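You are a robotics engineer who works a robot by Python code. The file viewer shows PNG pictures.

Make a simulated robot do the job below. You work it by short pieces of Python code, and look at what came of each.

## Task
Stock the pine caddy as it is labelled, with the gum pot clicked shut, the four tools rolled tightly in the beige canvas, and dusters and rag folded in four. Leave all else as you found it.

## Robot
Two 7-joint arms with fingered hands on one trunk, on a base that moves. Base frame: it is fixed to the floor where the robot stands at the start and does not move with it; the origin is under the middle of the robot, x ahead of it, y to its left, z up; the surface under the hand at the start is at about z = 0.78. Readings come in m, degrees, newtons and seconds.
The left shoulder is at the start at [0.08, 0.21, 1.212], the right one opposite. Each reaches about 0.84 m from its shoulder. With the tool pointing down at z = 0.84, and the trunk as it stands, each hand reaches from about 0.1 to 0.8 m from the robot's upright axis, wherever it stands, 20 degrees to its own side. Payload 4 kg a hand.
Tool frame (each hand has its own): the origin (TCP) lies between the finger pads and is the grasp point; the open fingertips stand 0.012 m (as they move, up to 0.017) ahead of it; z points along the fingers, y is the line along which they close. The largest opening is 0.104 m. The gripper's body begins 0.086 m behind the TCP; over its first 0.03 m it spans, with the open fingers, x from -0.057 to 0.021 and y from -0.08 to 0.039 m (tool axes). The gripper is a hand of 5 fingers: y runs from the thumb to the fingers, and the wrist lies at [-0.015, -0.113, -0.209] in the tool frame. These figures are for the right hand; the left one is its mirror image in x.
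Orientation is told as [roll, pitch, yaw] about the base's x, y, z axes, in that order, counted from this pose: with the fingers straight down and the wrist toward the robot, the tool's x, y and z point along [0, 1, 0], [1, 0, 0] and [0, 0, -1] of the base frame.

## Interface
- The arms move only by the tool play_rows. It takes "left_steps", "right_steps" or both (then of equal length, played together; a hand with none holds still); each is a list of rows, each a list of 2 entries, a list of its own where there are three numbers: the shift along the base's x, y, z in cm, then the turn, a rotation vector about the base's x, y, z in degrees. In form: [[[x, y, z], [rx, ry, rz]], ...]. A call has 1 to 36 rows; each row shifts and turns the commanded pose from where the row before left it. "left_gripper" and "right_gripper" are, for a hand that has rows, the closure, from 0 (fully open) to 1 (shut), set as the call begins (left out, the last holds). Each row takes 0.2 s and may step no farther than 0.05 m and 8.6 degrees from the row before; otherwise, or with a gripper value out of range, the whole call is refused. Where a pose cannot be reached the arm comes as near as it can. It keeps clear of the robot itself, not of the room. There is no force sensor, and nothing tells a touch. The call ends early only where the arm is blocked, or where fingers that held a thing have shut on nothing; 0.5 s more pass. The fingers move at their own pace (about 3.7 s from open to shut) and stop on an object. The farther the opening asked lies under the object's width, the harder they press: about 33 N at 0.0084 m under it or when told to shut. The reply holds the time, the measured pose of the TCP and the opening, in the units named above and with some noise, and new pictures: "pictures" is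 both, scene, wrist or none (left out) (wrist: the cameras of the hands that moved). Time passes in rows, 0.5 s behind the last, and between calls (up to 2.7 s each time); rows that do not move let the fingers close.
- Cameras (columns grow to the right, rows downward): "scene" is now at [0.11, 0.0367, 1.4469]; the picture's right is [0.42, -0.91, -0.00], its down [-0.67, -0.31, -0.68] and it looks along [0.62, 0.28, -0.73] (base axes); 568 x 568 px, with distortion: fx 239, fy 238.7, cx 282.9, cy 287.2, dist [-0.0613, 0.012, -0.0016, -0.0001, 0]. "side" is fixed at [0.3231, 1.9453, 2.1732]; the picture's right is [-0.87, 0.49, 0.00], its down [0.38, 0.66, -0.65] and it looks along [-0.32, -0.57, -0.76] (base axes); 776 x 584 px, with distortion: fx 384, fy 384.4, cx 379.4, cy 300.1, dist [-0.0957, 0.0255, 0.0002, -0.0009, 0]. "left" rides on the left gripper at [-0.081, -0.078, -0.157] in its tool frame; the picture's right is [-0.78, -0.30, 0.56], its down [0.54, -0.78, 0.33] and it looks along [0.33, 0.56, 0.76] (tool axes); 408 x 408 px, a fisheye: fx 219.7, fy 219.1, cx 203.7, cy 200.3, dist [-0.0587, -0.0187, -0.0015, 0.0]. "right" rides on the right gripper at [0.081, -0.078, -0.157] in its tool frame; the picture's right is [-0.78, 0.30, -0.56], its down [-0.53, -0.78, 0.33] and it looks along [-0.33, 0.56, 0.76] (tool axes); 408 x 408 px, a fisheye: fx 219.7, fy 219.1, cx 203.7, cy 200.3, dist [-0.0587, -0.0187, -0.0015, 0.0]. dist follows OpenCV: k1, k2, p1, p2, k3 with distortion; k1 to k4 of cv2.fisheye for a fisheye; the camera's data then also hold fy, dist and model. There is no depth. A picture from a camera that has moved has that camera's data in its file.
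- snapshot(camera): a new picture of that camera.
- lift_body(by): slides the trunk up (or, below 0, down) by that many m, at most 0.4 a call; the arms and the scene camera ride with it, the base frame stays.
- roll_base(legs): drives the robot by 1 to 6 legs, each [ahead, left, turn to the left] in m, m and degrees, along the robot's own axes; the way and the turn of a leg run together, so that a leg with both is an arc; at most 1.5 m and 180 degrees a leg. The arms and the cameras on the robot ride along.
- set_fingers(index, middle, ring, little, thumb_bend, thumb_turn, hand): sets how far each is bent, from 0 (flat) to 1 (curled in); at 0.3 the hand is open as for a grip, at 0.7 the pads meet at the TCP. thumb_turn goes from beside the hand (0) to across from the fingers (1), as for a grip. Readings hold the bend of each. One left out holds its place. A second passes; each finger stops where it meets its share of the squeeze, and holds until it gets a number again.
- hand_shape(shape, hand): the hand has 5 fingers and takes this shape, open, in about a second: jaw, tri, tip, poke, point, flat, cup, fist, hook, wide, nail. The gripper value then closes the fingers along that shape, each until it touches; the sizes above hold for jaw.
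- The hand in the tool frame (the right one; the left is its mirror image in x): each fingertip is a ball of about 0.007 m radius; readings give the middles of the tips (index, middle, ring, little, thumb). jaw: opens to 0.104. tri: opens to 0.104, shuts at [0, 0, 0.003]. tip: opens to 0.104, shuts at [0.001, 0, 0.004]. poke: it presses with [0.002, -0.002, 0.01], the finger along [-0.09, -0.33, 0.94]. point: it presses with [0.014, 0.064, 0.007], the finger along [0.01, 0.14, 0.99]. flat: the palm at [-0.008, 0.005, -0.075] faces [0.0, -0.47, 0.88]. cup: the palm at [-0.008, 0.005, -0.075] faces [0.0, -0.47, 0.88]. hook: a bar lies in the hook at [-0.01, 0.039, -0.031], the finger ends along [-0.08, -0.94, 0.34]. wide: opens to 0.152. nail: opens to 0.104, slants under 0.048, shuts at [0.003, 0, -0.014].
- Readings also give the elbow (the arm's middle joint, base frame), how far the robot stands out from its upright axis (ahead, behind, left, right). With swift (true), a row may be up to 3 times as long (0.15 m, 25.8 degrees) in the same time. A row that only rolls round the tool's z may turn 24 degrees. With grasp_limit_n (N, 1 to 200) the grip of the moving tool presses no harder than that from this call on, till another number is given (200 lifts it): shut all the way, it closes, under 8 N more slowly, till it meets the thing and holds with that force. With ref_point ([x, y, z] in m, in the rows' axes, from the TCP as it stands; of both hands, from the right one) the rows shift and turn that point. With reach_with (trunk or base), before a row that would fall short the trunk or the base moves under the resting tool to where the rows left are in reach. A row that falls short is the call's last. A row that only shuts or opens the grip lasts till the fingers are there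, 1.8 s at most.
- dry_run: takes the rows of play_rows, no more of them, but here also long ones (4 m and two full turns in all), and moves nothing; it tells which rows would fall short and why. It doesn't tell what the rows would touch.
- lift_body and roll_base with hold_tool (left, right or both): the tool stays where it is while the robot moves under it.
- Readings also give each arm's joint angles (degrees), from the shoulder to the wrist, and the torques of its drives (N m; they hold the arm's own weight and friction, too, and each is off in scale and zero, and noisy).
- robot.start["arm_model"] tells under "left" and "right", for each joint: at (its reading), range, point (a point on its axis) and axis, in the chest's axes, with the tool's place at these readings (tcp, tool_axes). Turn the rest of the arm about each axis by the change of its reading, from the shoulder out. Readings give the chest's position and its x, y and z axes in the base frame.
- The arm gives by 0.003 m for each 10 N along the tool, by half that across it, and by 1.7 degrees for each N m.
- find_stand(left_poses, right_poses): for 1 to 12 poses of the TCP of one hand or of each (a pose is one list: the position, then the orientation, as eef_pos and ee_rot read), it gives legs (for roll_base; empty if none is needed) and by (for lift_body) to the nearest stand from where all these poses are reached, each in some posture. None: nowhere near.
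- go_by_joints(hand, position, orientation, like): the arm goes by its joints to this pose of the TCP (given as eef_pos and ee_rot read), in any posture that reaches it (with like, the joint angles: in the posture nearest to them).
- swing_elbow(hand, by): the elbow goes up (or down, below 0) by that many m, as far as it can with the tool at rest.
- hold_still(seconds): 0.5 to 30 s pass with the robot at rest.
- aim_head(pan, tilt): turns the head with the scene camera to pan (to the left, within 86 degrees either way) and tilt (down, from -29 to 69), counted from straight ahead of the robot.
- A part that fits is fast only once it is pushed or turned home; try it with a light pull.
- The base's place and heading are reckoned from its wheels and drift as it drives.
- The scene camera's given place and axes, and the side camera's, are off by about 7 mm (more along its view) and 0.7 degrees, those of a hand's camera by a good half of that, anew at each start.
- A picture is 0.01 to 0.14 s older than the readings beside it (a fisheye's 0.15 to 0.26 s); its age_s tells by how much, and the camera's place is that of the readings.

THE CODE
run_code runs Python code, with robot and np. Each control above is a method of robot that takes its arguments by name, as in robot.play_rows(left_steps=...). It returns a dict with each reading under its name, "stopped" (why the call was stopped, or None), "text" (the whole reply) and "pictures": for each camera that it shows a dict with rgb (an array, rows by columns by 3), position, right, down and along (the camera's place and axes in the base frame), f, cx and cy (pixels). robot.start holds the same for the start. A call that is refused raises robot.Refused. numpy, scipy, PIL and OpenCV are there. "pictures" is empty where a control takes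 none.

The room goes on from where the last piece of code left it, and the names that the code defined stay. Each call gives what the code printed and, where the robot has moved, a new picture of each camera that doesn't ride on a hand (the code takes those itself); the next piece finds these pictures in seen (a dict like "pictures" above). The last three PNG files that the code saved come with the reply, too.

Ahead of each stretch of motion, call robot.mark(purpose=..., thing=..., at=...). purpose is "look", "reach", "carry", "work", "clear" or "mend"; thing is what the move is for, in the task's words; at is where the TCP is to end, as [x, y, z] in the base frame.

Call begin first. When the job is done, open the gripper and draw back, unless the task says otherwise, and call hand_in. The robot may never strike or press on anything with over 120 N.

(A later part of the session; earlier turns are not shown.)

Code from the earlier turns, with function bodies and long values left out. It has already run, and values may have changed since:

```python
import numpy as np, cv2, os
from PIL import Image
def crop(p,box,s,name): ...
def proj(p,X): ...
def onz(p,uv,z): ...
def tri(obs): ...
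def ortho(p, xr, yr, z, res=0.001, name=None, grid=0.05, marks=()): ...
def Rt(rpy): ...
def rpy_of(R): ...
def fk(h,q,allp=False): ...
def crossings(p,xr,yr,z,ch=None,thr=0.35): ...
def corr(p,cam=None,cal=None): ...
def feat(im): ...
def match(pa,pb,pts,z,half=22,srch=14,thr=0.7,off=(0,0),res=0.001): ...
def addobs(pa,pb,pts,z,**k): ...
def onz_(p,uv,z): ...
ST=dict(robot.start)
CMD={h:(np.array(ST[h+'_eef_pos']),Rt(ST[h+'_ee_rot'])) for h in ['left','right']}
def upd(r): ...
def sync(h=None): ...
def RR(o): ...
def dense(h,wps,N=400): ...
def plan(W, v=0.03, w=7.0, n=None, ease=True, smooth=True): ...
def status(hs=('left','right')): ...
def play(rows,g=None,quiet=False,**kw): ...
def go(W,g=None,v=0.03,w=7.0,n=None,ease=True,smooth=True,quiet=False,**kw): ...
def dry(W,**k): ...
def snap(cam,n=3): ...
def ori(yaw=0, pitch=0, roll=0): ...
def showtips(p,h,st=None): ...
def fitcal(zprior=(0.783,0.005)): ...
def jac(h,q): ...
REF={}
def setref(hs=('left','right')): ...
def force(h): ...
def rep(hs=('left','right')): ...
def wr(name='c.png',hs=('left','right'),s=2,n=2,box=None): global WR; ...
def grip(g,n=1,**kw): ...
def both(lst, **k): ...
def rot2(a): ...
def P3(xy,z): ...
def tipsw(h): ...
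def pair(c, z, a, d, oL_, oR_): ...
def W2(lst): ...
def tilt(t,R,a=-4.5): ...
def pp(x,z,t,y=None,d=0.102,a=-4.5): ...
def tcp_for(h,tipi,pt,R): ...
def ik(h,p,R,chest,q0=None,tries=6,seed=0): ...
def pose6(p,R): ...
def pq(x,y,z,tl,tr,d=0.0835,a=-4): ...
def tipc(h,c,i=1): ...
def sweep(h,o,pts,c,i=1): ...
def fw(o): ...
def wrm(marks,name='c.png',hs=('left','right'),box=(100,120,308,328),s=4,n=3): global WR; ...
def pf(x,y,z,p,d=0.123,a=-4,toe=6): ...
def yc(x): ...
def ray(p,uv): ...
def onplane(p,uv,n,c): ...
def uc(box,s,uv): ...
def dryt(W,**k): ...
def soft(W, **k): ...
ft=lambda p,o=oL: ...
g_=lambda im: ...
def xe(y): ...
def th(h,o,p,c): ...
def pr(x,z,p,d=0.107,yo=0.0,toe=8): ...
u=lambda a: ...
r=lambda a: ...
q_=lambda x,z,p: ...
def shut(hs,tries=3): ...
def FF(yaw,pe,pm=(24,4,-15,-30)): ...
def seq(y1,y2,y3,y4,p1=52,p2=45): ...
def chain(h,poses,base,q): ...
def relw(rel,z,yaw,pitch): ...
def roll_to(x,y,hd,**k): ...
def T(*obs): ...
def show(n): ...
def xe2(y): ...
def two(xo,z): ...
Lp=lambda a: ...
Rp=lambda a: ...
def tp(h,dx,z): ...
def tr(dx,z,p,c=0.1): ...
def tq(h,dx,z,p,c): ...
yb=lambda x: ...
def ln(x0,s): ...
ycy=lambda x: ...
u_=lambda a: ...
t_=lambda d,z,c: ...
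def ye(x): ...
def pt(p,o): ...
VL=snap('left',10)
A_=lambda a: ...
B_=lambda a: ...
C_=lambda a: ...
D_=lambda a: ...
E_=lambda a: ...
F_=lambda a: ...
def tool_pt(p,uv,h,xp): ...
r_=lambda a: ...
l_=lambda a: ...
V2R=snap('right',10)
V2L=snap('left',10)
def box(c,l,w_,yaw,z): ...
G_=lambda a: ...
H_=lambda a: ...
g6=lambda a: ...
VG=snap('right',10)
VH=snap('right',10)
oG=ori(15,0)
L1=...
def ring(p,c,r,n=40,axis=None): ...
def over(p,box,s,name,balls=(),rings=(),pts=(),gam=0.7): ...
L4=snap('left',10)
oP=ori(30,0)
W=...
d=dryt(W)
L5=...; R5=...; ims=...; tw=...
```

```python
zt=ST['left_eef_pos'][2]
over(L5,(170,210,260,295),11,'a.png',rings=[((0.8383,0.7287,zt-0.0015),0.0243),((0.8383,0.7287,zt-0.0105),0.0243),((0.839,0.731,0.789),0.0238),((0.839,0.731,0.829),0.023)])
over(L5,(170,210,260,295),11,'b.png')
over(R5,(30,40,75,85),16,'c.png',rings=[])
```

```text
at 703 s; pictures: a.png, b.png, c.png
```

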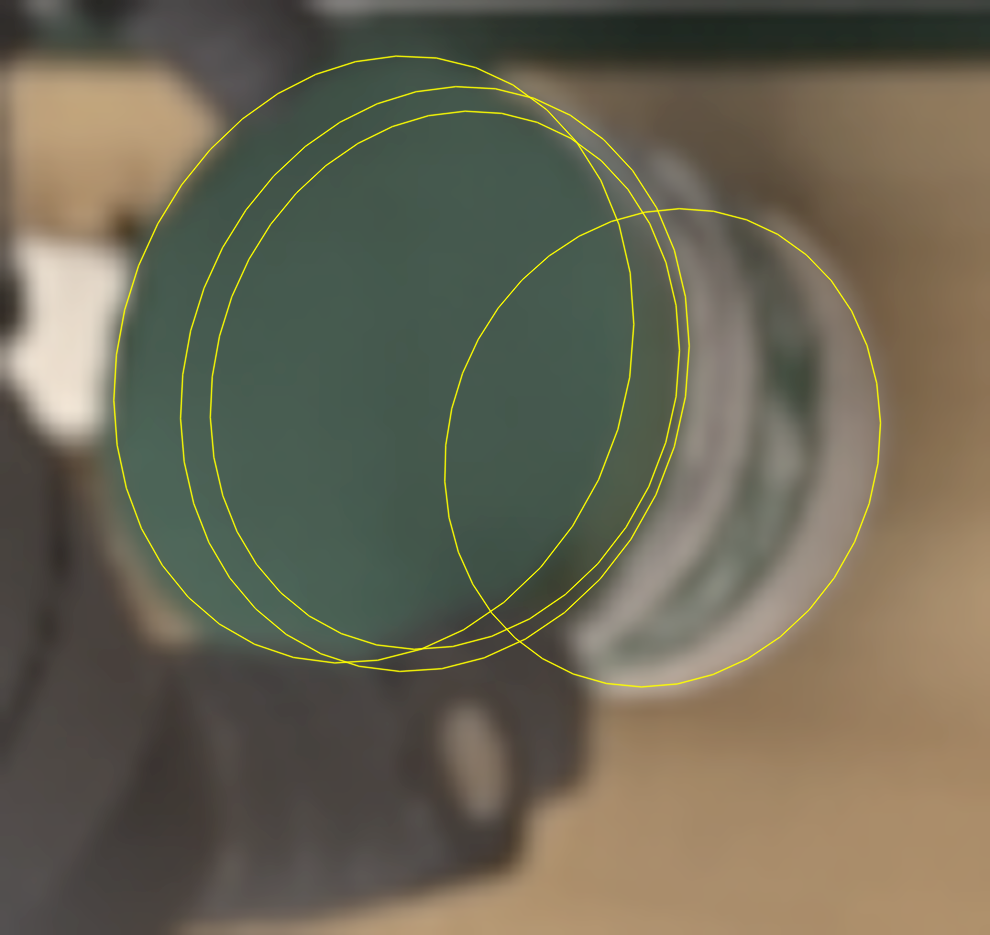

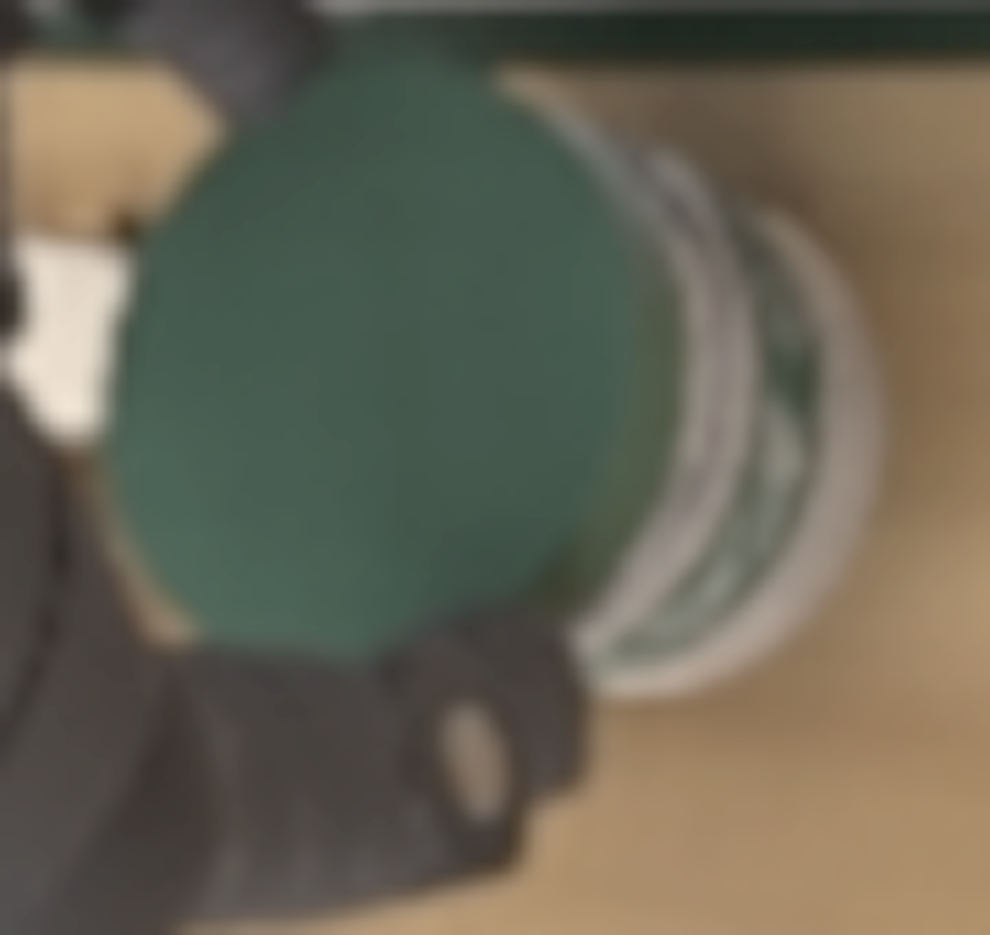

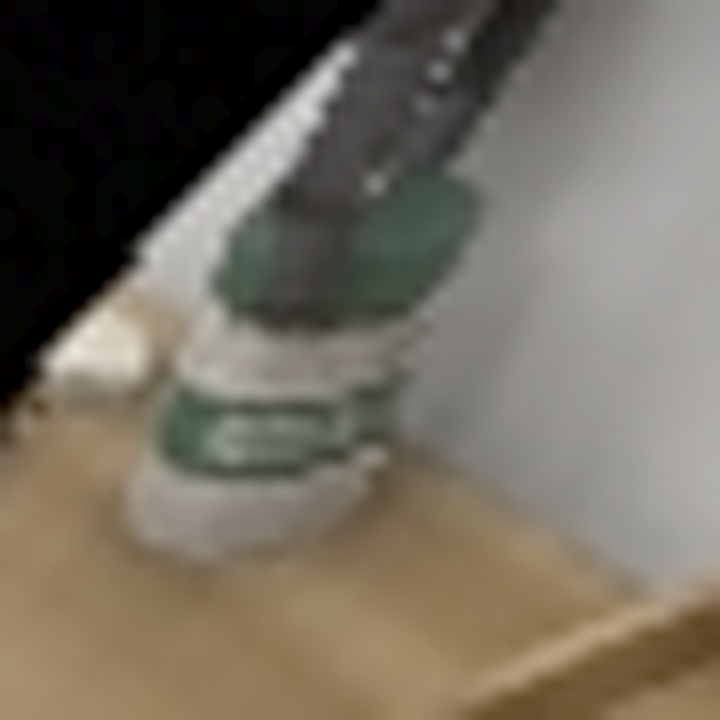

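```python
setref()
go({'left':[(np.array([0.8414,0.7318,0.8425]),None),(np.array([0.8414,0.7318,0.8355]),None)]},v=0.003,quiet=True)
rep(('left',)); print(ST['left_eef_pos'])
L6=snap('left',10); zt=ST['left_eef_pos'][2]
over(L6,(170,210,260,295),9,'a.png',rings=[((0.8385,0.731,zt-0.0015),0.0243),((0.8385,0.731,0.789),0.024)])
R6=snap('right',10); over(R6,(30,40,75,85),12,'c.png',rings=[])
```

```text
l cmd z 0.8355 err [-0.4 -1.2  0. ] F [-0.1 -0.3  0.1] gap 0.0439 tipz [  3.5 -59.6 -66.4 -69.8   2.5] tipy [ 27.7  -3.   -4.   -6.  -32.3]
[0.841, 0.7306, 0.8355]
at 704 s; pictures: scene, side, a.png, c.png
```

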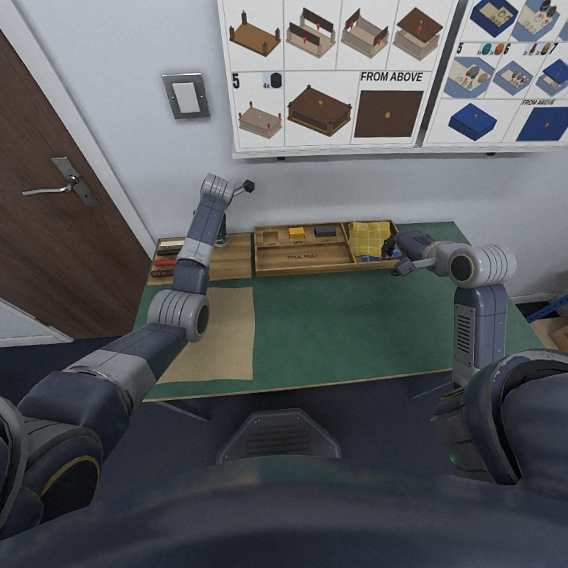

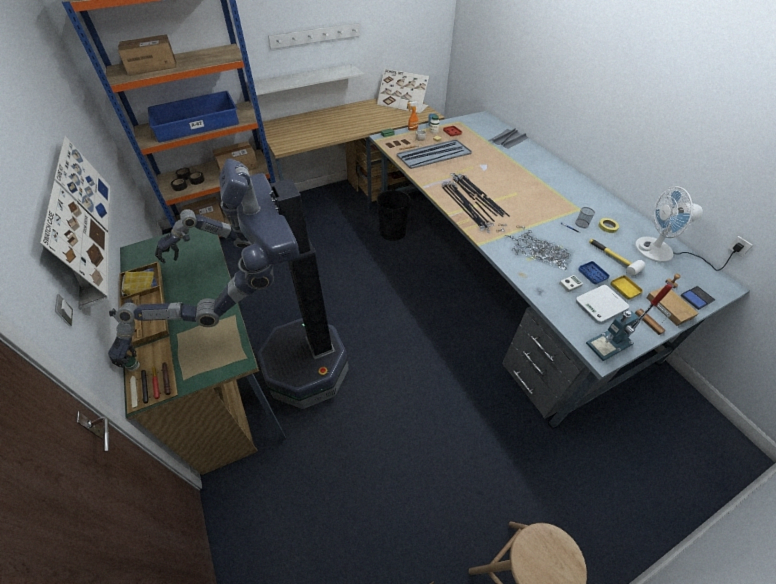

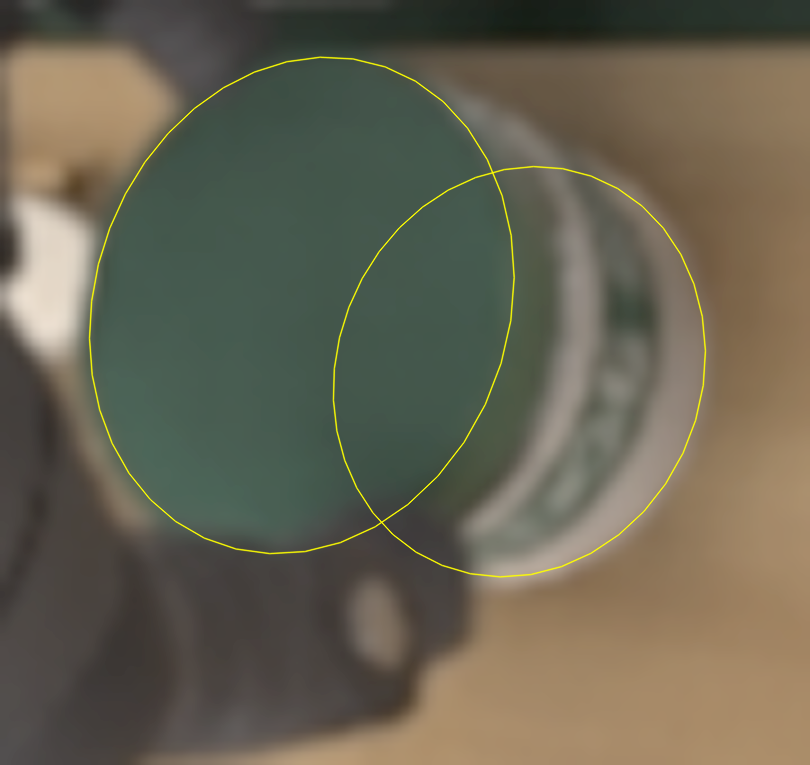

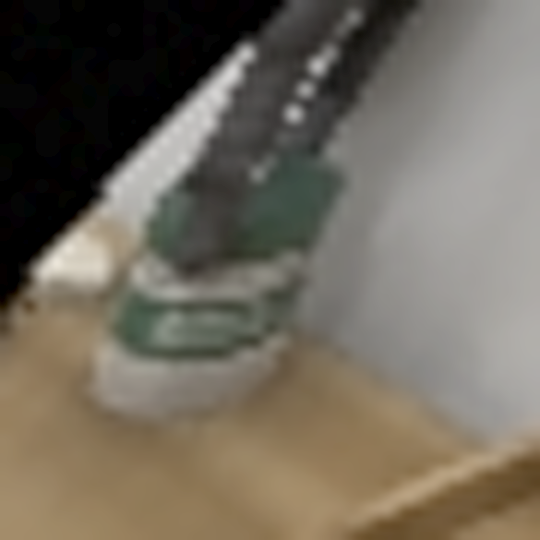

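```python
robot.mark(purpose="work",thing="gum pot lid",at=[0.841,0.731,0.829])
for z in (0.8325,0.8295):
    go({'left':[(np.array([0.8414,0.7318,z]),None)]},v=0.003,quiet=True)
    rep(('left',)); print(ST['left_eef_pos'],ST['left_ee_rot'])
    if ST['left_eef_pos'][2]-z>0.003: break
L7=snap('left',10); zt=ST['left_eef_pos'][2]
over(L7,(170,210,260,295),9,'a.png',rings=[((0.8385,0.731,zt-0.0015),0.0243),((0.8385,0.731,0.789),0.024)])
R7=snap('right',10); over(R7,(30,40,75,85),12,'c.png',rings=[])
```

```text
l cmd z 0.8325 err [-0.6 -1.2  2.1] F [-0.1 -0.   2.4] gap 0.0439 tipz [  3.5 -59.6 -66.4 -69.8   2.5] tipy [ 27.7  -3.   -4.   -6.  -32.3]
[0.8408, 0.7306, 0.8346] [0.1, 0.0, 30.0]
l cmd z 0.8295 err [-0.1 -1.   4.3] F [-0.8  0.   5.4] gap 0.0439 tipz [  4.1 -59.6 -66.4 -69.8   2.5] tipy [ 26.2  -3.   -4.   -6.  -32.3]
[0.8413, 0.7308, 0.8338] [0.0, -0.1, 30.0]
at 706 s; pictures: scene, side, a.png, c.png
```

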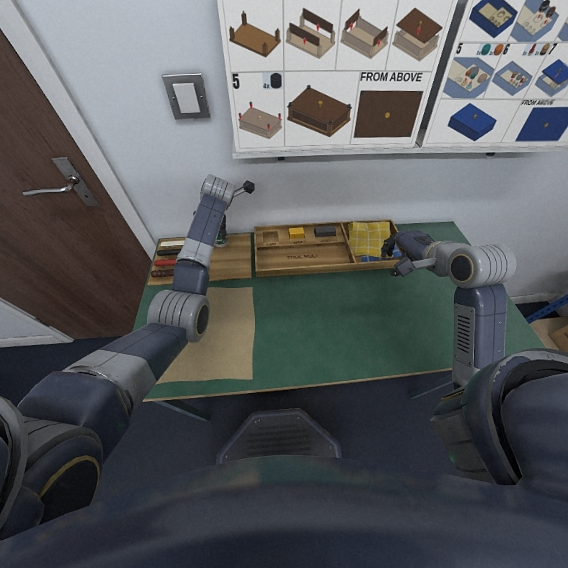

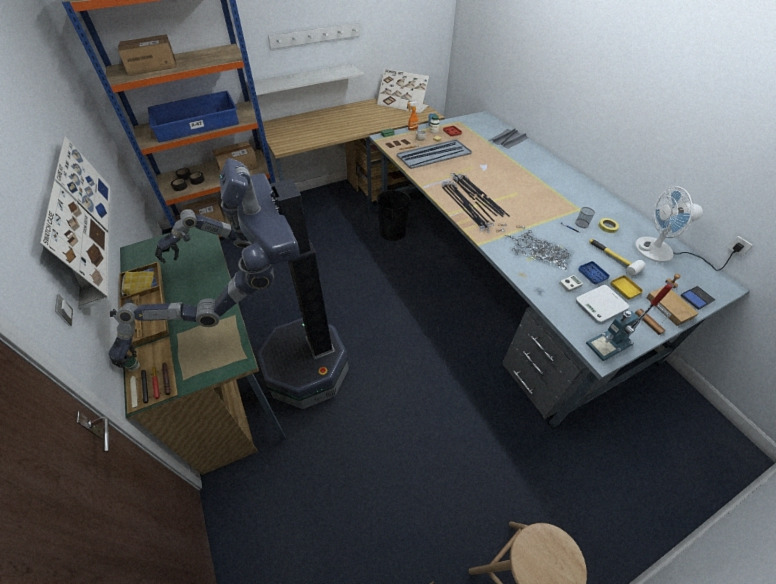

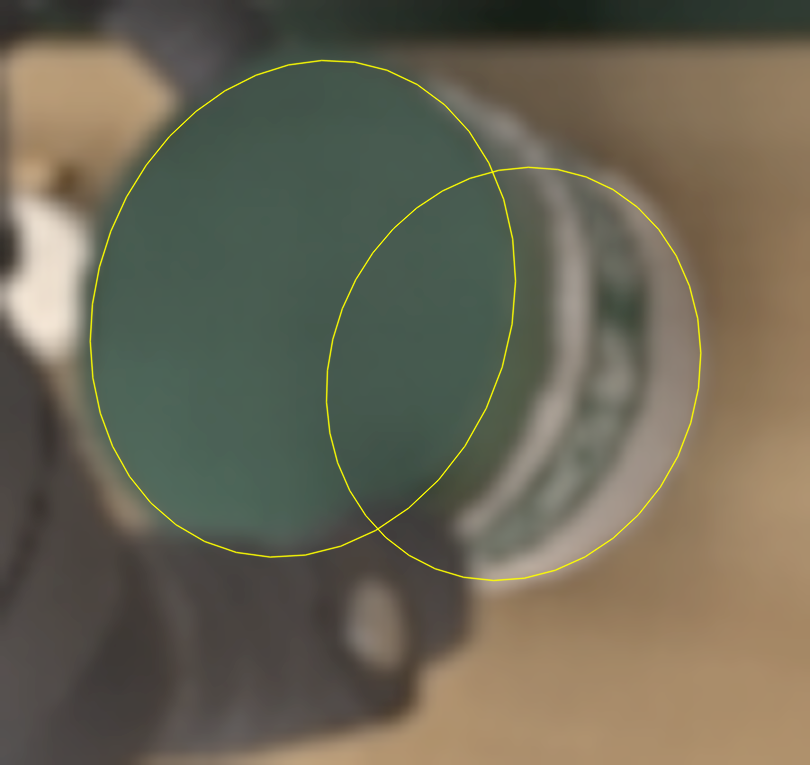

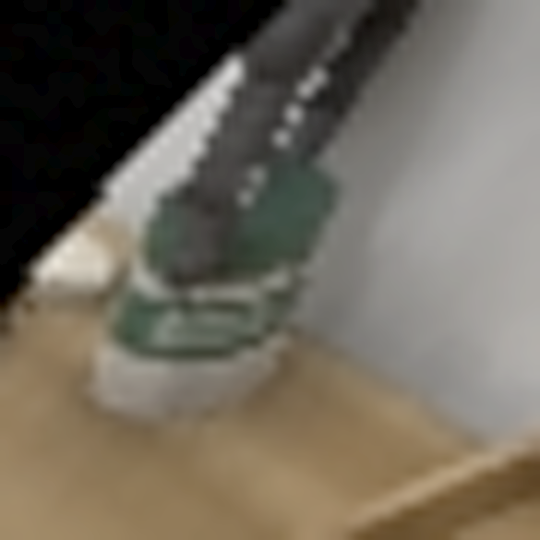

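```python
zp=ST['left_eef_pos'][2]
for z in (0.8255,0.8215,0.8175):
    soft({'left':[(np.array([0.8414,0.7318,z]),None)]},v=0.004,quiet=True,grasp_limit_n=22)
    rep(('left',)); print(ST['left_eef_pos'],ST['left_ee_rot'])
    if zp-ST['left_eef_pos'][2]>0.0022 or ST['stopped']: break
    zp=ST['left_eef_pos'][2]
L8=snap('left',10); zt=ST['left_eef_pos'][2]
over(L8,(170,210,260,295),9,'a.png',rings=[((0.8385,0.731,zt-0.0015),0.0243),((0.8385,0.731,0.789),0.024)])
R8=snap('right',10); over(R8,(30,40,75,85),12,'c.png',rings=[])
```

```text
l cmd z 0.8255 err [-0.2 -0.7  7.1] F [-1.1  0.3 10.2] gap 0.0425 tipz [  4.4 -59.6 -66.4 -69.8   2.6] tipy [ 27.   -3.   -4.   -6.  -30.3]
[0.8412, 0.7311, 0.8326] [-0.1, -0.2, 30.1]
l cmd z 0.8215 err [ 0.1 -0.7  9.4] F [-2.3  0.8 13.3] gap 0.0425 tipz [  4.4 -59.6 -66.4 -69.8   2.8] tipy [ 27.   -3.   -4.   -6.  -32.1]
[0.8415, 0.7311, 0.8309] [-0.2, -0.4, 30.0]
l cmd z 0.8175 err [ 0.8 -1.4 10.9] F [-2.9  0.2 14.7] gap 0.0414 tipz [  2.6 -59.6 -66.4 -69.8   3.1] tipy [ 26.6  -3.   -4.   -6.  -32.1]
[0.8422, 0.7304, 0.8284] [-0.2, -0.5, 29.8]
at 708 s; pictures: scene, side, a.png, c.png
```

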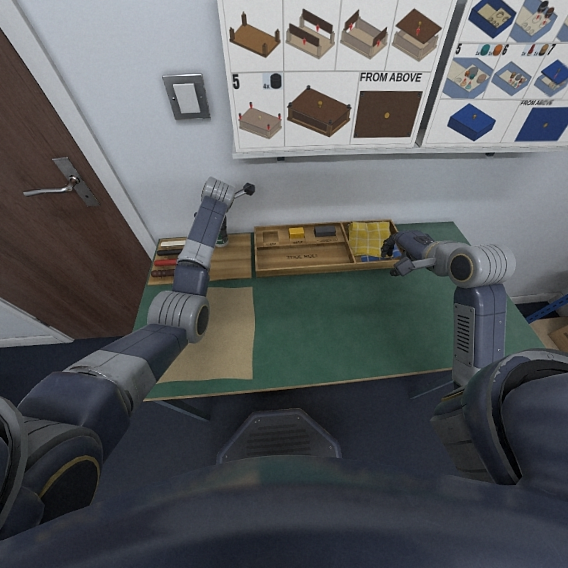

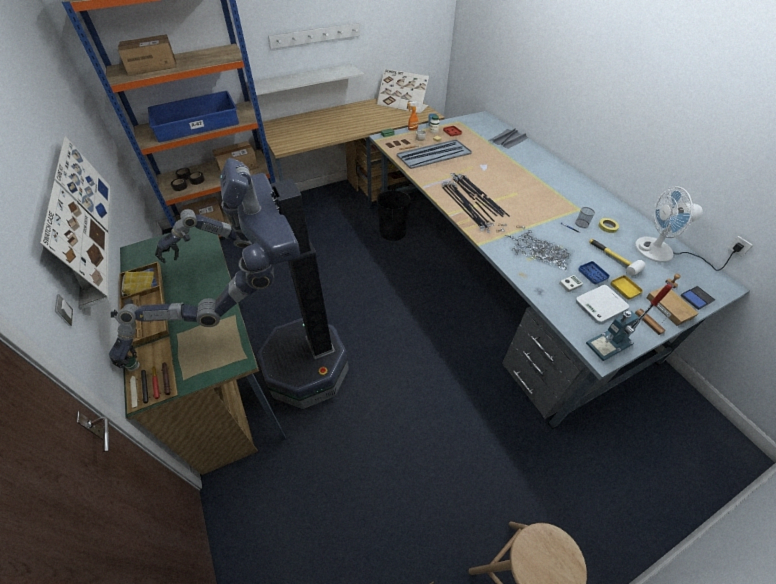

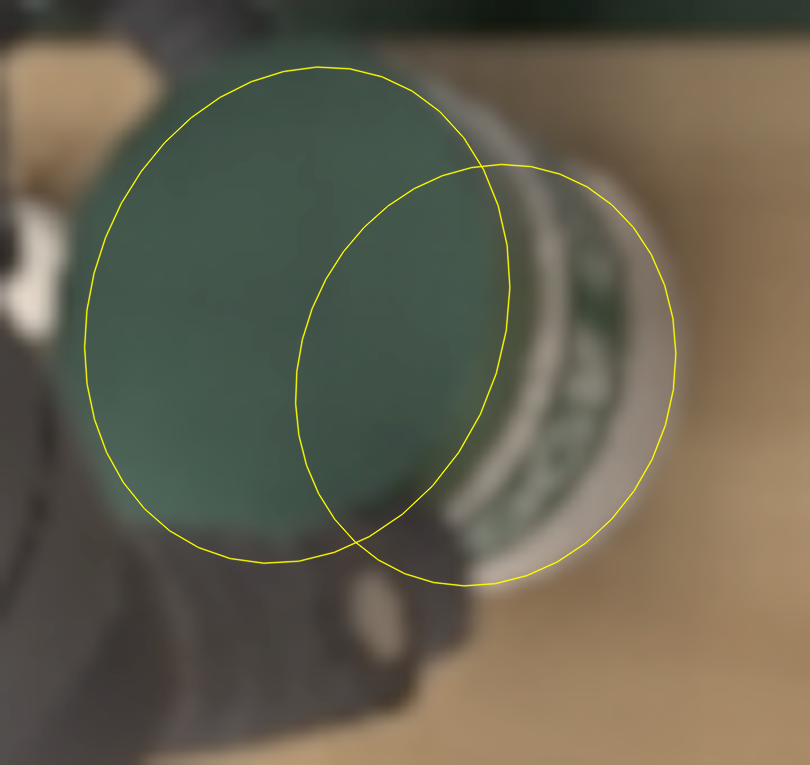

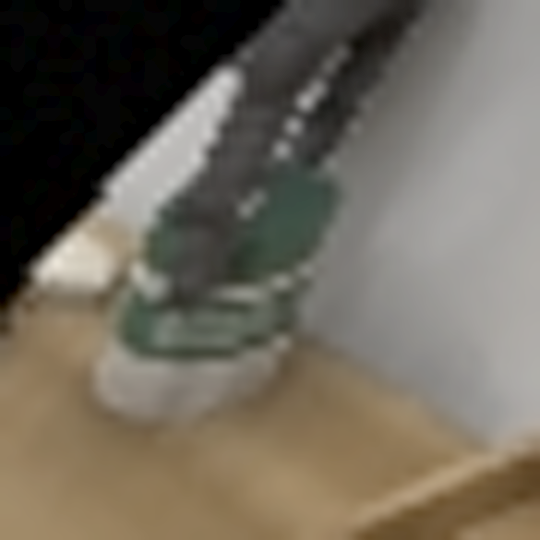

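```python
print(ST['left_joint torques'],REF['left']); print(ST['left_joint angles']); J=jac('left',ST['left_joint angles'])[:3]; print(np.round(J,3))
print(ST['text'][-900:] if 'text' in ST else '')
over(L8,(165,205,260,295),9,'a.png',rings=[((0.839,0.731,0.8325),0.0243),((0.839,0.731,0.8235),0.0243),((0.839,0.731,0.789),0.024)])
over(VH,(20,68,60,110),20,'b.png',rings=[((0.833,0.728,z),0.024) for z in (0.789,0.820)]+[((0.833,0.728,0.829),0.0225)])
over(VH,(20,68,60,110),20,'c.png')
```

```text
[-0.01, 7.82, 0.52, 0.98, 0.48, -0.08, -0.06] [ 0.02 16.13 -0.2   6.5  -0.48  0.61 -0.05]
[-10.3, 59.7, -3.2, 39.6, -24.0, -72.8, 47.5]
[[ 0.058  0.303 -0.018  0.136 -0.036  0.207  0.029]
 [ 0.636 -0.056  0.059 -0.048 -0.218 -0.072 -0.023]
 [ 0.001  0.637 -0.049  0.385 -0.07   0.088  0.009]]
 [-15.5, -17.5, 74.8, 138.7, 47.5, -101.7, -31.4]
left_joint torques: [-0.11, -1.26, 1.04, 4.13, 0.46, 0.78, -0.01]
left_elbow: [-0.017, 0.217, 0.927]
right_eef_pos: [0.5311, 0.0225, 0.9995]
right_ee_rot: [-0.1, 0.1, 0.0]
right_finger_gap: 0.1037
right_shape: jaw
right_bend: [0.3, 0.3, 0.3, 0.3, 0.3, 0.97]
right_fingertips: [[0.0061, 0.057, 0.0031], [-0.011, 0.0579, 0.0039], [-0.028, 0.0587, -0.0006], [-0.0433, 0.0565, -0.0186], [-0.0003, -0.0594, 0.003]]
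right_joint angles: [-5.5, 53.0, -41.0, 89.1, 8.2, -103.4, 45.8]
right_joint torques: [-0.18, 12.83, 2.69, 3.78, -0.59, 0.61, -0.08]
right_elbow: [0.311, -0.201, 1.02]
trunk travel left (down, up): [-0.587, 0.253]
robot x, y, heading: [0.0007, 0.002, -0.0]
stands out: [0.61, 0.27, 0.4, 0.28]
chest position: [0.0022, 0.0009, 1.2119]
chest axes: [[1.0, 0.0, -0.0018], [0.0, 1.0, -0.0007], [0.0018, 0.0007, 1.0]]
head pan, tilt: [24.7, 47.0]
at 708 s; pictures: a.png, b.png, c.png
```

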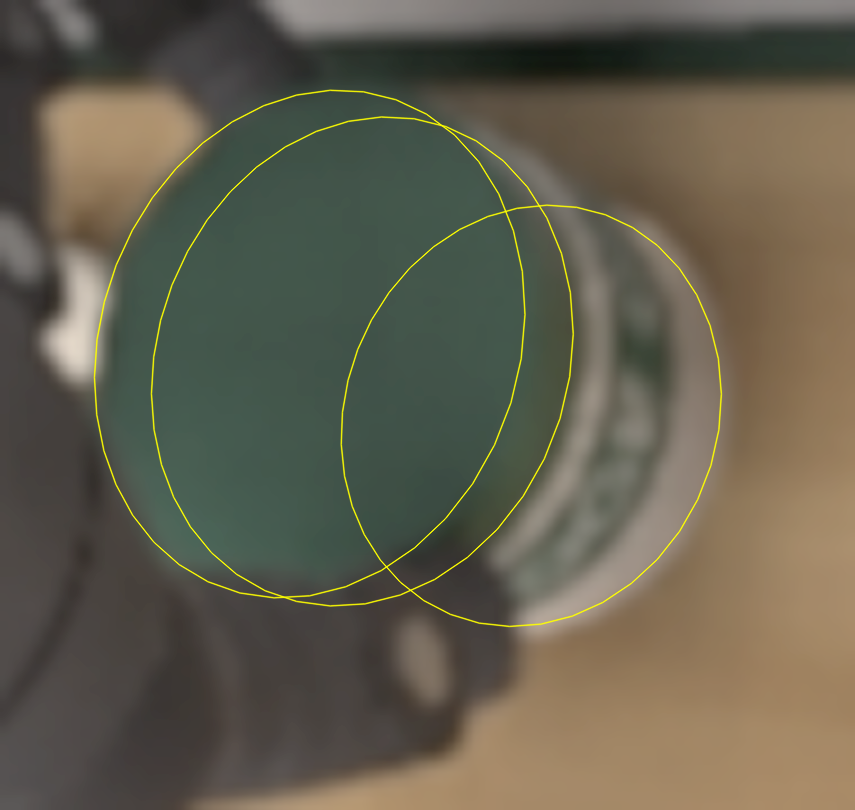

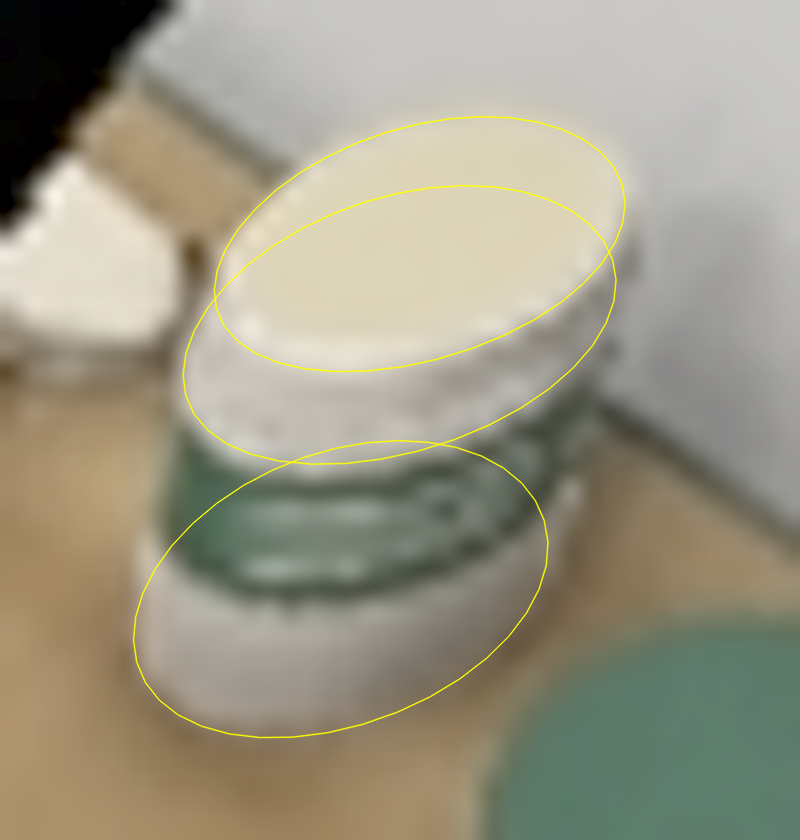

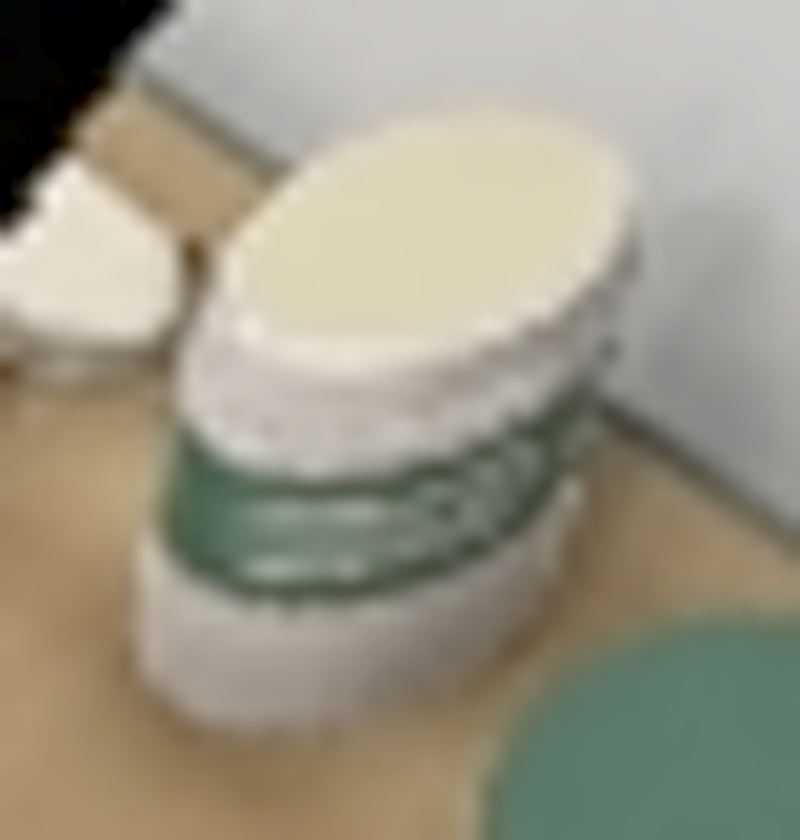

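```python
robot.mark(purpose="work",thing="gum pot lid",at=[0.841,0.731,0.841])
soft({'left':[(np.array([0.8414,0.7316,0.8290]),None)]},v=0.006,quiet=True)
rep(('left',))
try: grip({'left':0.42})
except RuntimeError: pass
print(ST['left_finger_gap'])
go({'left':[(np.array([0.8395,0.7316,0.858]),None)]},v=0.012)
L9=snap('left',10)
upd(robot.hand_shape(shape='poke',hand='left')); print(np.array(ST['left_fingertips']), ST['left_bend'])
L10=snap('left',10); tw=np.array(tipsw('left')); print(tw[0])
over(L9,(165,205,275,310),8,'a.png',rings=[((0.839,0.731,0.8325),0.0243),((0.839,0.731,0.8235),0.0243),((0.839,0.731,0.789),0.024)])
over(L10,(140,160,290,310),6,'b.png',rings=[((0.839,0.731,0.8325),0.0243)],balls=[(tw[0],0.007)])
R9=snap('right',10); over(R9,(30,40,75,85),12,'c.png',rings=[])
```

```text
l cmd z 0.8290 err [-0.2 -1.2  0.9] F [ 0.8 -0.3  1.5] gap 0.0407 tipz [  4.  -59.6 -66.4 -69.8   2.9] tipy [ 27.7  -3.   -4.   -6.  -31.5]
0.0616
left pos [0.8385, 0.7299, 0.8589] rot [0.1, 0.1, 30.0] gap 0.0616 err mm [-1.  -1.7  0.9] q [-10.4, 61.2, -2.9, 43.4, -23.5, -78.1, 45.2] tq [-0.15, 16.69, -0.05, 5.78, -0.52, 0.65, 0.0]
[[-0.002   0.0057  0.0047]
 [ 0.0089 -0.0038 -0.042 ]
 [ 0.0251 -0.0071 -0.049 ]
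 [ 0.0378 -0.0074 -0.0552]
 [-0.0118 -0.0003 -0.0367]] [0.66, 0.9, 0.91, 0.92, 1.0, 0.94]
[0.84653613 0.73190434 0.85389652]
at 713 s; pictures: scene, side, a.png, b.png, c.png
```

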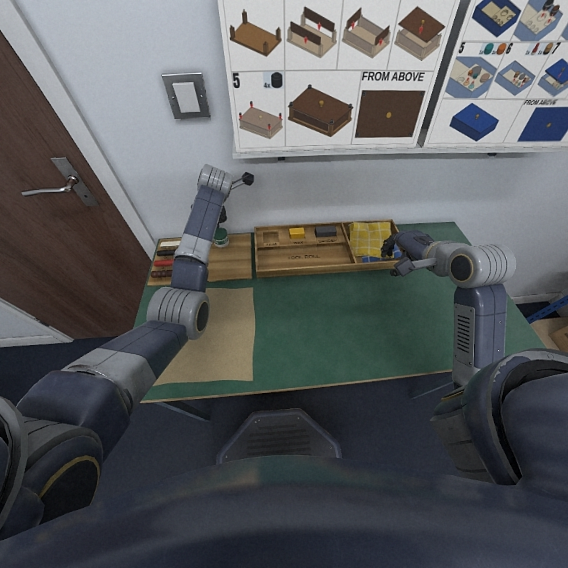

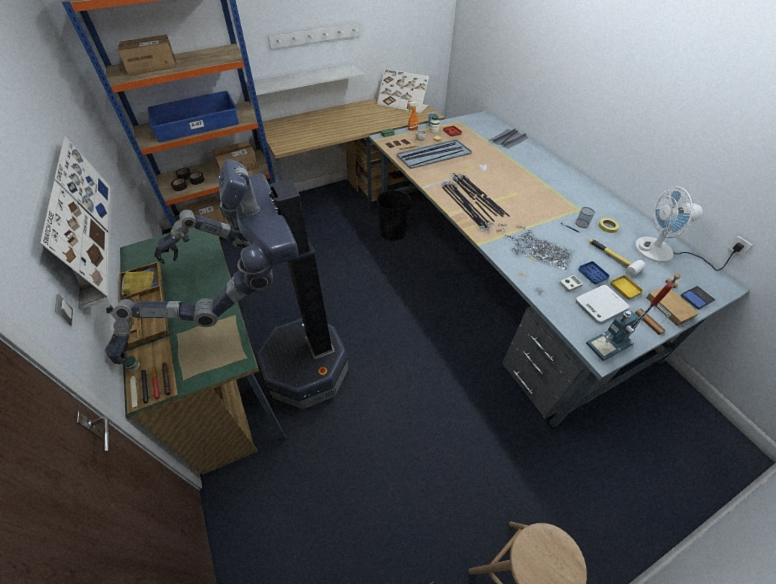

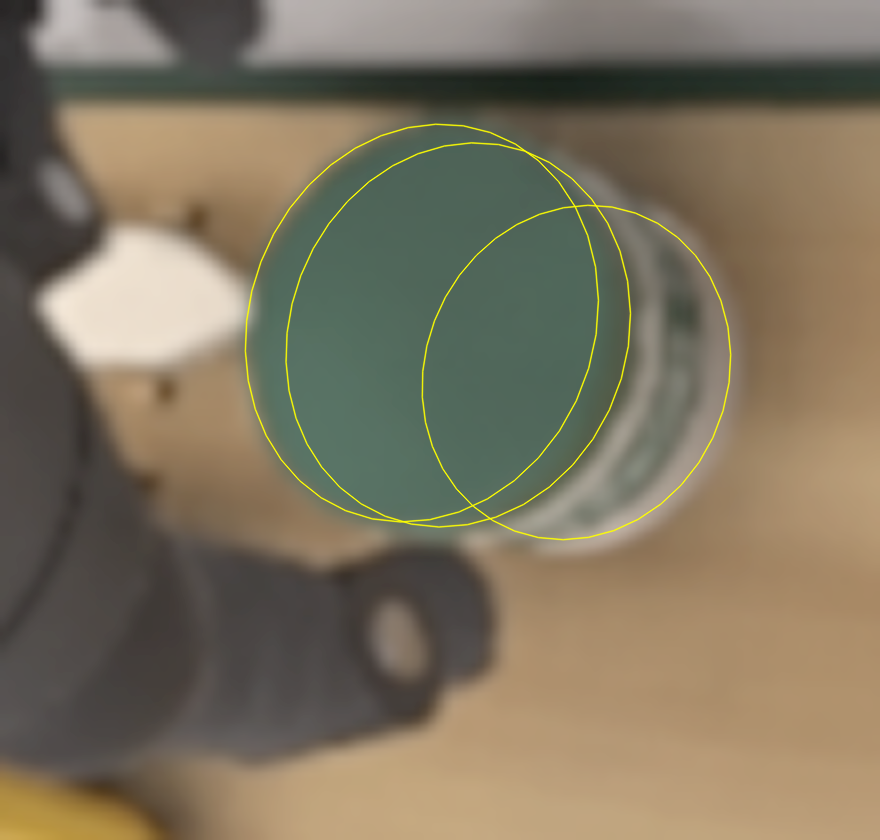

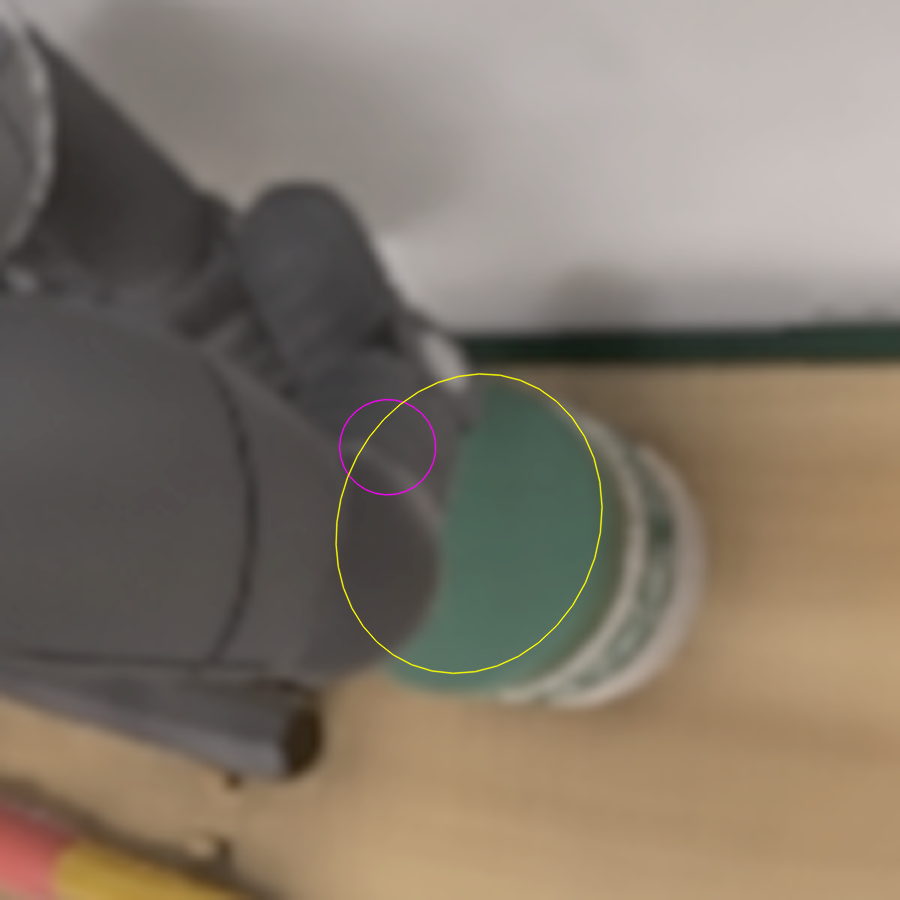

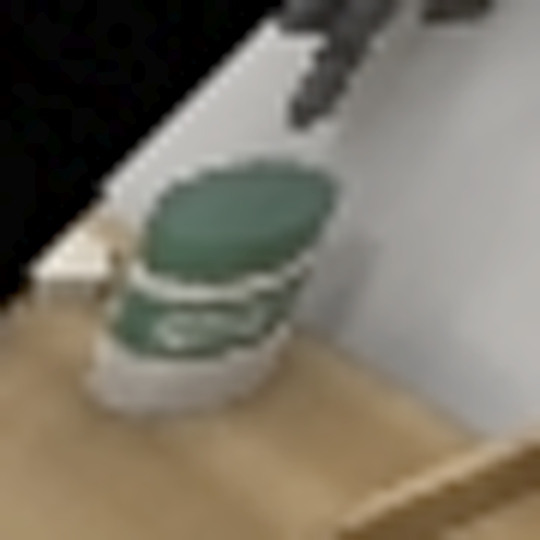

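```python
go({'left':[(np.array([0.8368,0.7305,0.847]),None)]},v=0.006)
setref(); tw=np.array(tipsw('left')); print(np.array(ST['left_fingertips'])[0],tw[0],ST['left_bend'])
```

```text
left pos [0.8361, 0.7291, 0.8474] rot [0.1, 0.1, 30.0] gap 0.0 err mm [-0.7 -1.4  0.4] q [-10.6, 59.9, -3.0, 43.6, -23.7, -77.2, 45.8] tq [-0.33, 16.04, -0.18, 6.46, -0.52, 0.63, 0.0]
[-0.003   0.0002  0.0037] [0.83776437 0.72660429 0.84369443] [0.71, 0.93, 0.95, 0.96, 1.0, 1.0]
at 714 s; pictures: scene, side
```

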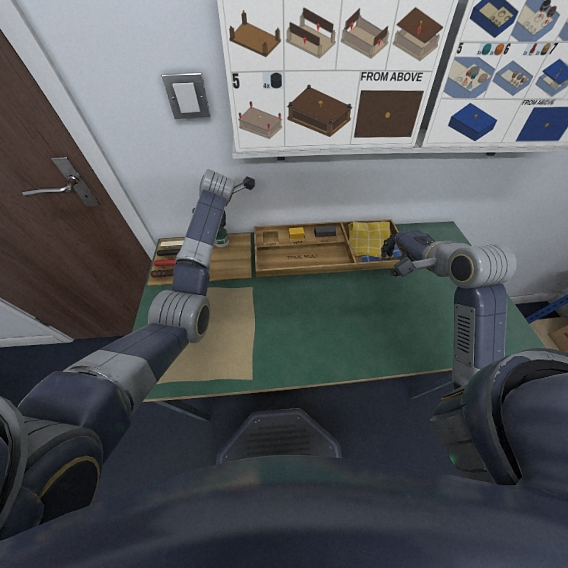

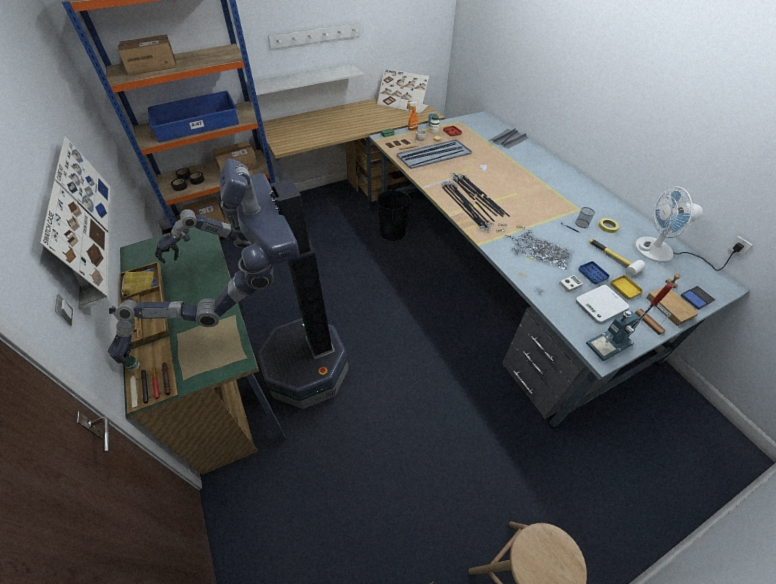

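```python
go({'left':[(np.array([0.8372,0.734,0.844]),None),(np.array([0.8372,0.734,0.837]),None)]},v=0.004,quiet=True)
def pr():
    tw=np.array(tipsw('left')); F=force('left'); print('cmd',np.round(CMD['left'][0],4),'tcp',ST['left_eef_pos'],'tip',np.round(tw[0],4),'F',F,'rot',ST['left_ee_rot'],'tool tip',ST['left_fingertips'][0]); return F,tw[0]
F,t0=pr(); PS=[snap('right',6)]; PL=[snap('left',6)]
x=0.8372
for z in (0.830,0.823):
    x+=np.clip(F[0],-4,4)*0.0003-0.0006
    soft({'left':[(np.array([x,0.734,z]),None)]},v=0.004,quiet=True)
    F,t=pr(); PS.append(snap('right',6)); PL.append(snap('left',6))
    if ST['stopped']: break
def strip(PS,box,s,name):
    ims=[g_(cv2.resize(np.asarray(p['rgb'])[box[1]:box[3],box[0]:box[2]],None,fx=s,fy=s,interpolation=cv2.INTER_CUBIC)) for p in PS]
    Image.fromarray(np.hstack(ims)).save(name)
strip([R9]+PS,(33,45,63,80),10,'a.png'); strip(PL,(180,205,265,295),5,'b.png')
```

```text
cmd [0.8372 0.734  0.837 ] tcp [0.8377, 0.7327, 0.842] tip [0.8385 0.7305 0.8391] F [1.4 0.1 6.3] rot [-0.1, -0.3, 30.0] tool tip [-0.0023, -0.0004, 0.0029]
cmd [0.837 0.734 0.83 ] tcp [0.8385, 0.7333, 0.8417] tip [0.8379 0.7311 0.8383] F [ 0.5  1.4 15.4] rot [-0.4, -0.7, 30.0] tool tip [-0.0016, -0.0017, 0.0034]
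cmd [0.8366 0.734  0.823 ] tcp [0.839, 0.7336, 0.8412] tip [0.8383 0.7297 0.8394] F [-0.6  2.5 23.8] rot [-0.7, -1.2, 30.0] tool tip [-0.003, -0.0026, 0.0018]
at 717 s; pictures: scene, side, a.png, b.png
```

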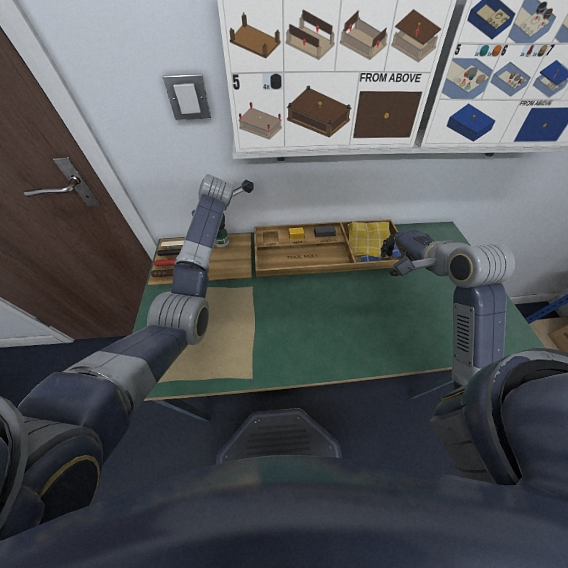

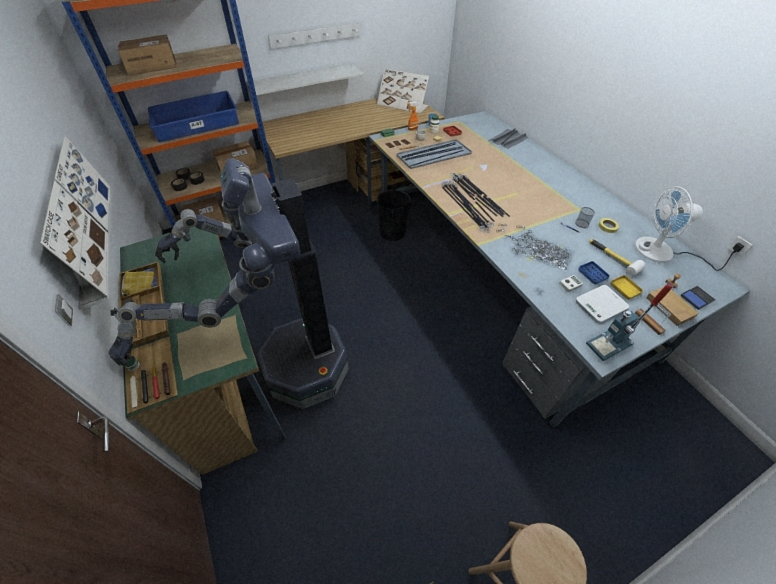

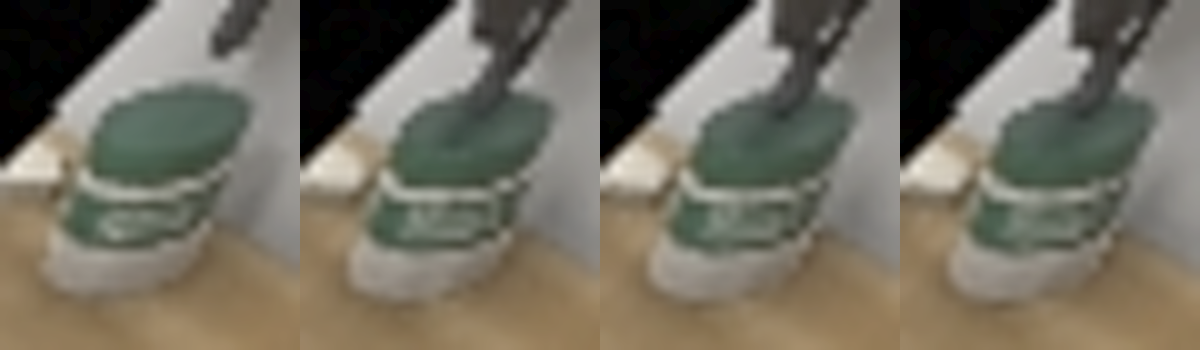

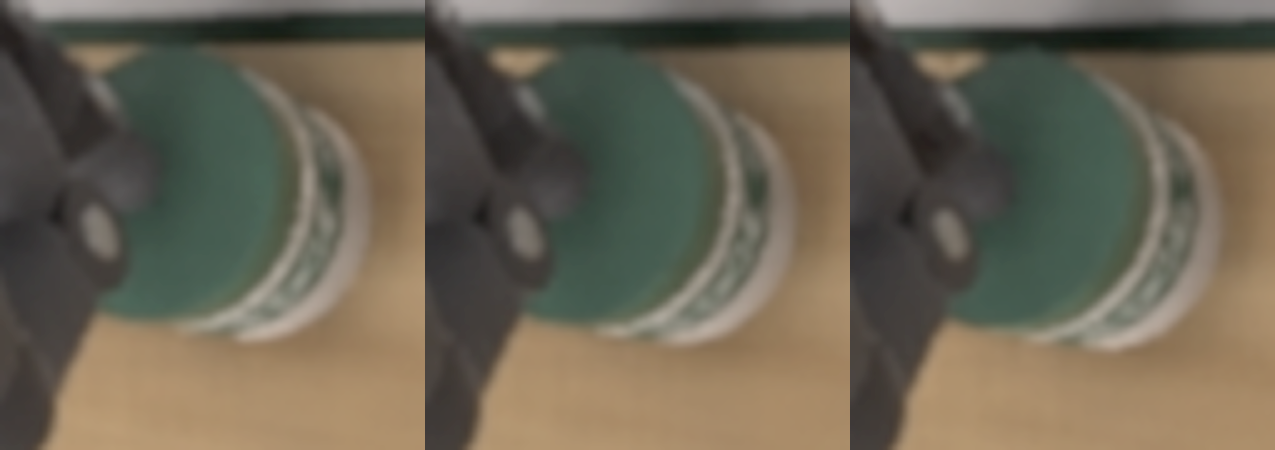

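```python
zp=ST['left_eef_pos'][2]; y=0.734
for z in (0.816,0.809,0.8025):
    x+=np.clip(F[0],-4,4)*0.0003-0.0006; y+=np.clip(F[1],-4,4)*0.0003
    soft({'left':[(np.array([x,y,z]),None)]},v=0.004,quiet=True)
    F,t=pr(); PS.append(snap('right',6)); PL.append(snap('left',6))
    if ST['stopped'] or zp-ST['left_eef_pos'][2]>0.0016: break
    zp=ST['left_eef_pos'][2]
strip(PS[-4:],(33,45,63,80),10,'a.png'); strip(PL[-3:],(180,205,265,295),5,'b.png')
```

```text
cmd [0.8358 0.7348 0.816 ] tcp [0.8392, 0.7337, 0.8407] tip [0.8385 0.7304 0.8386] F [-2.7  2.1 33.7] rot [-1.0, -1.6, 29.9] tool tip [-0.0025, -0.0023, 0.0021]
cmd [0.8344 0.7354 0.809 ] tcp [0.8398, 0.7342, 0.841] tip [0.8394 0.7304 0.8389] F [-0.6  2.4 42.2] rot [-1.5, -2.2, 29.9] tool tip [-0.0031, -0.0023, 0.0021]
cmd [0.8336 0.7361 0.8025] tcp [0.8386, 0.7333, 0.8406] tip [0.8383 0.7295 0.8385] F [-1.6  0.  48.6] rot [-1.9, -2.6, 29.8] tool tip [-0.0031, -0.0023, 0.0021]
at 720 s; pictures: scene, side, a.png, b.png
```

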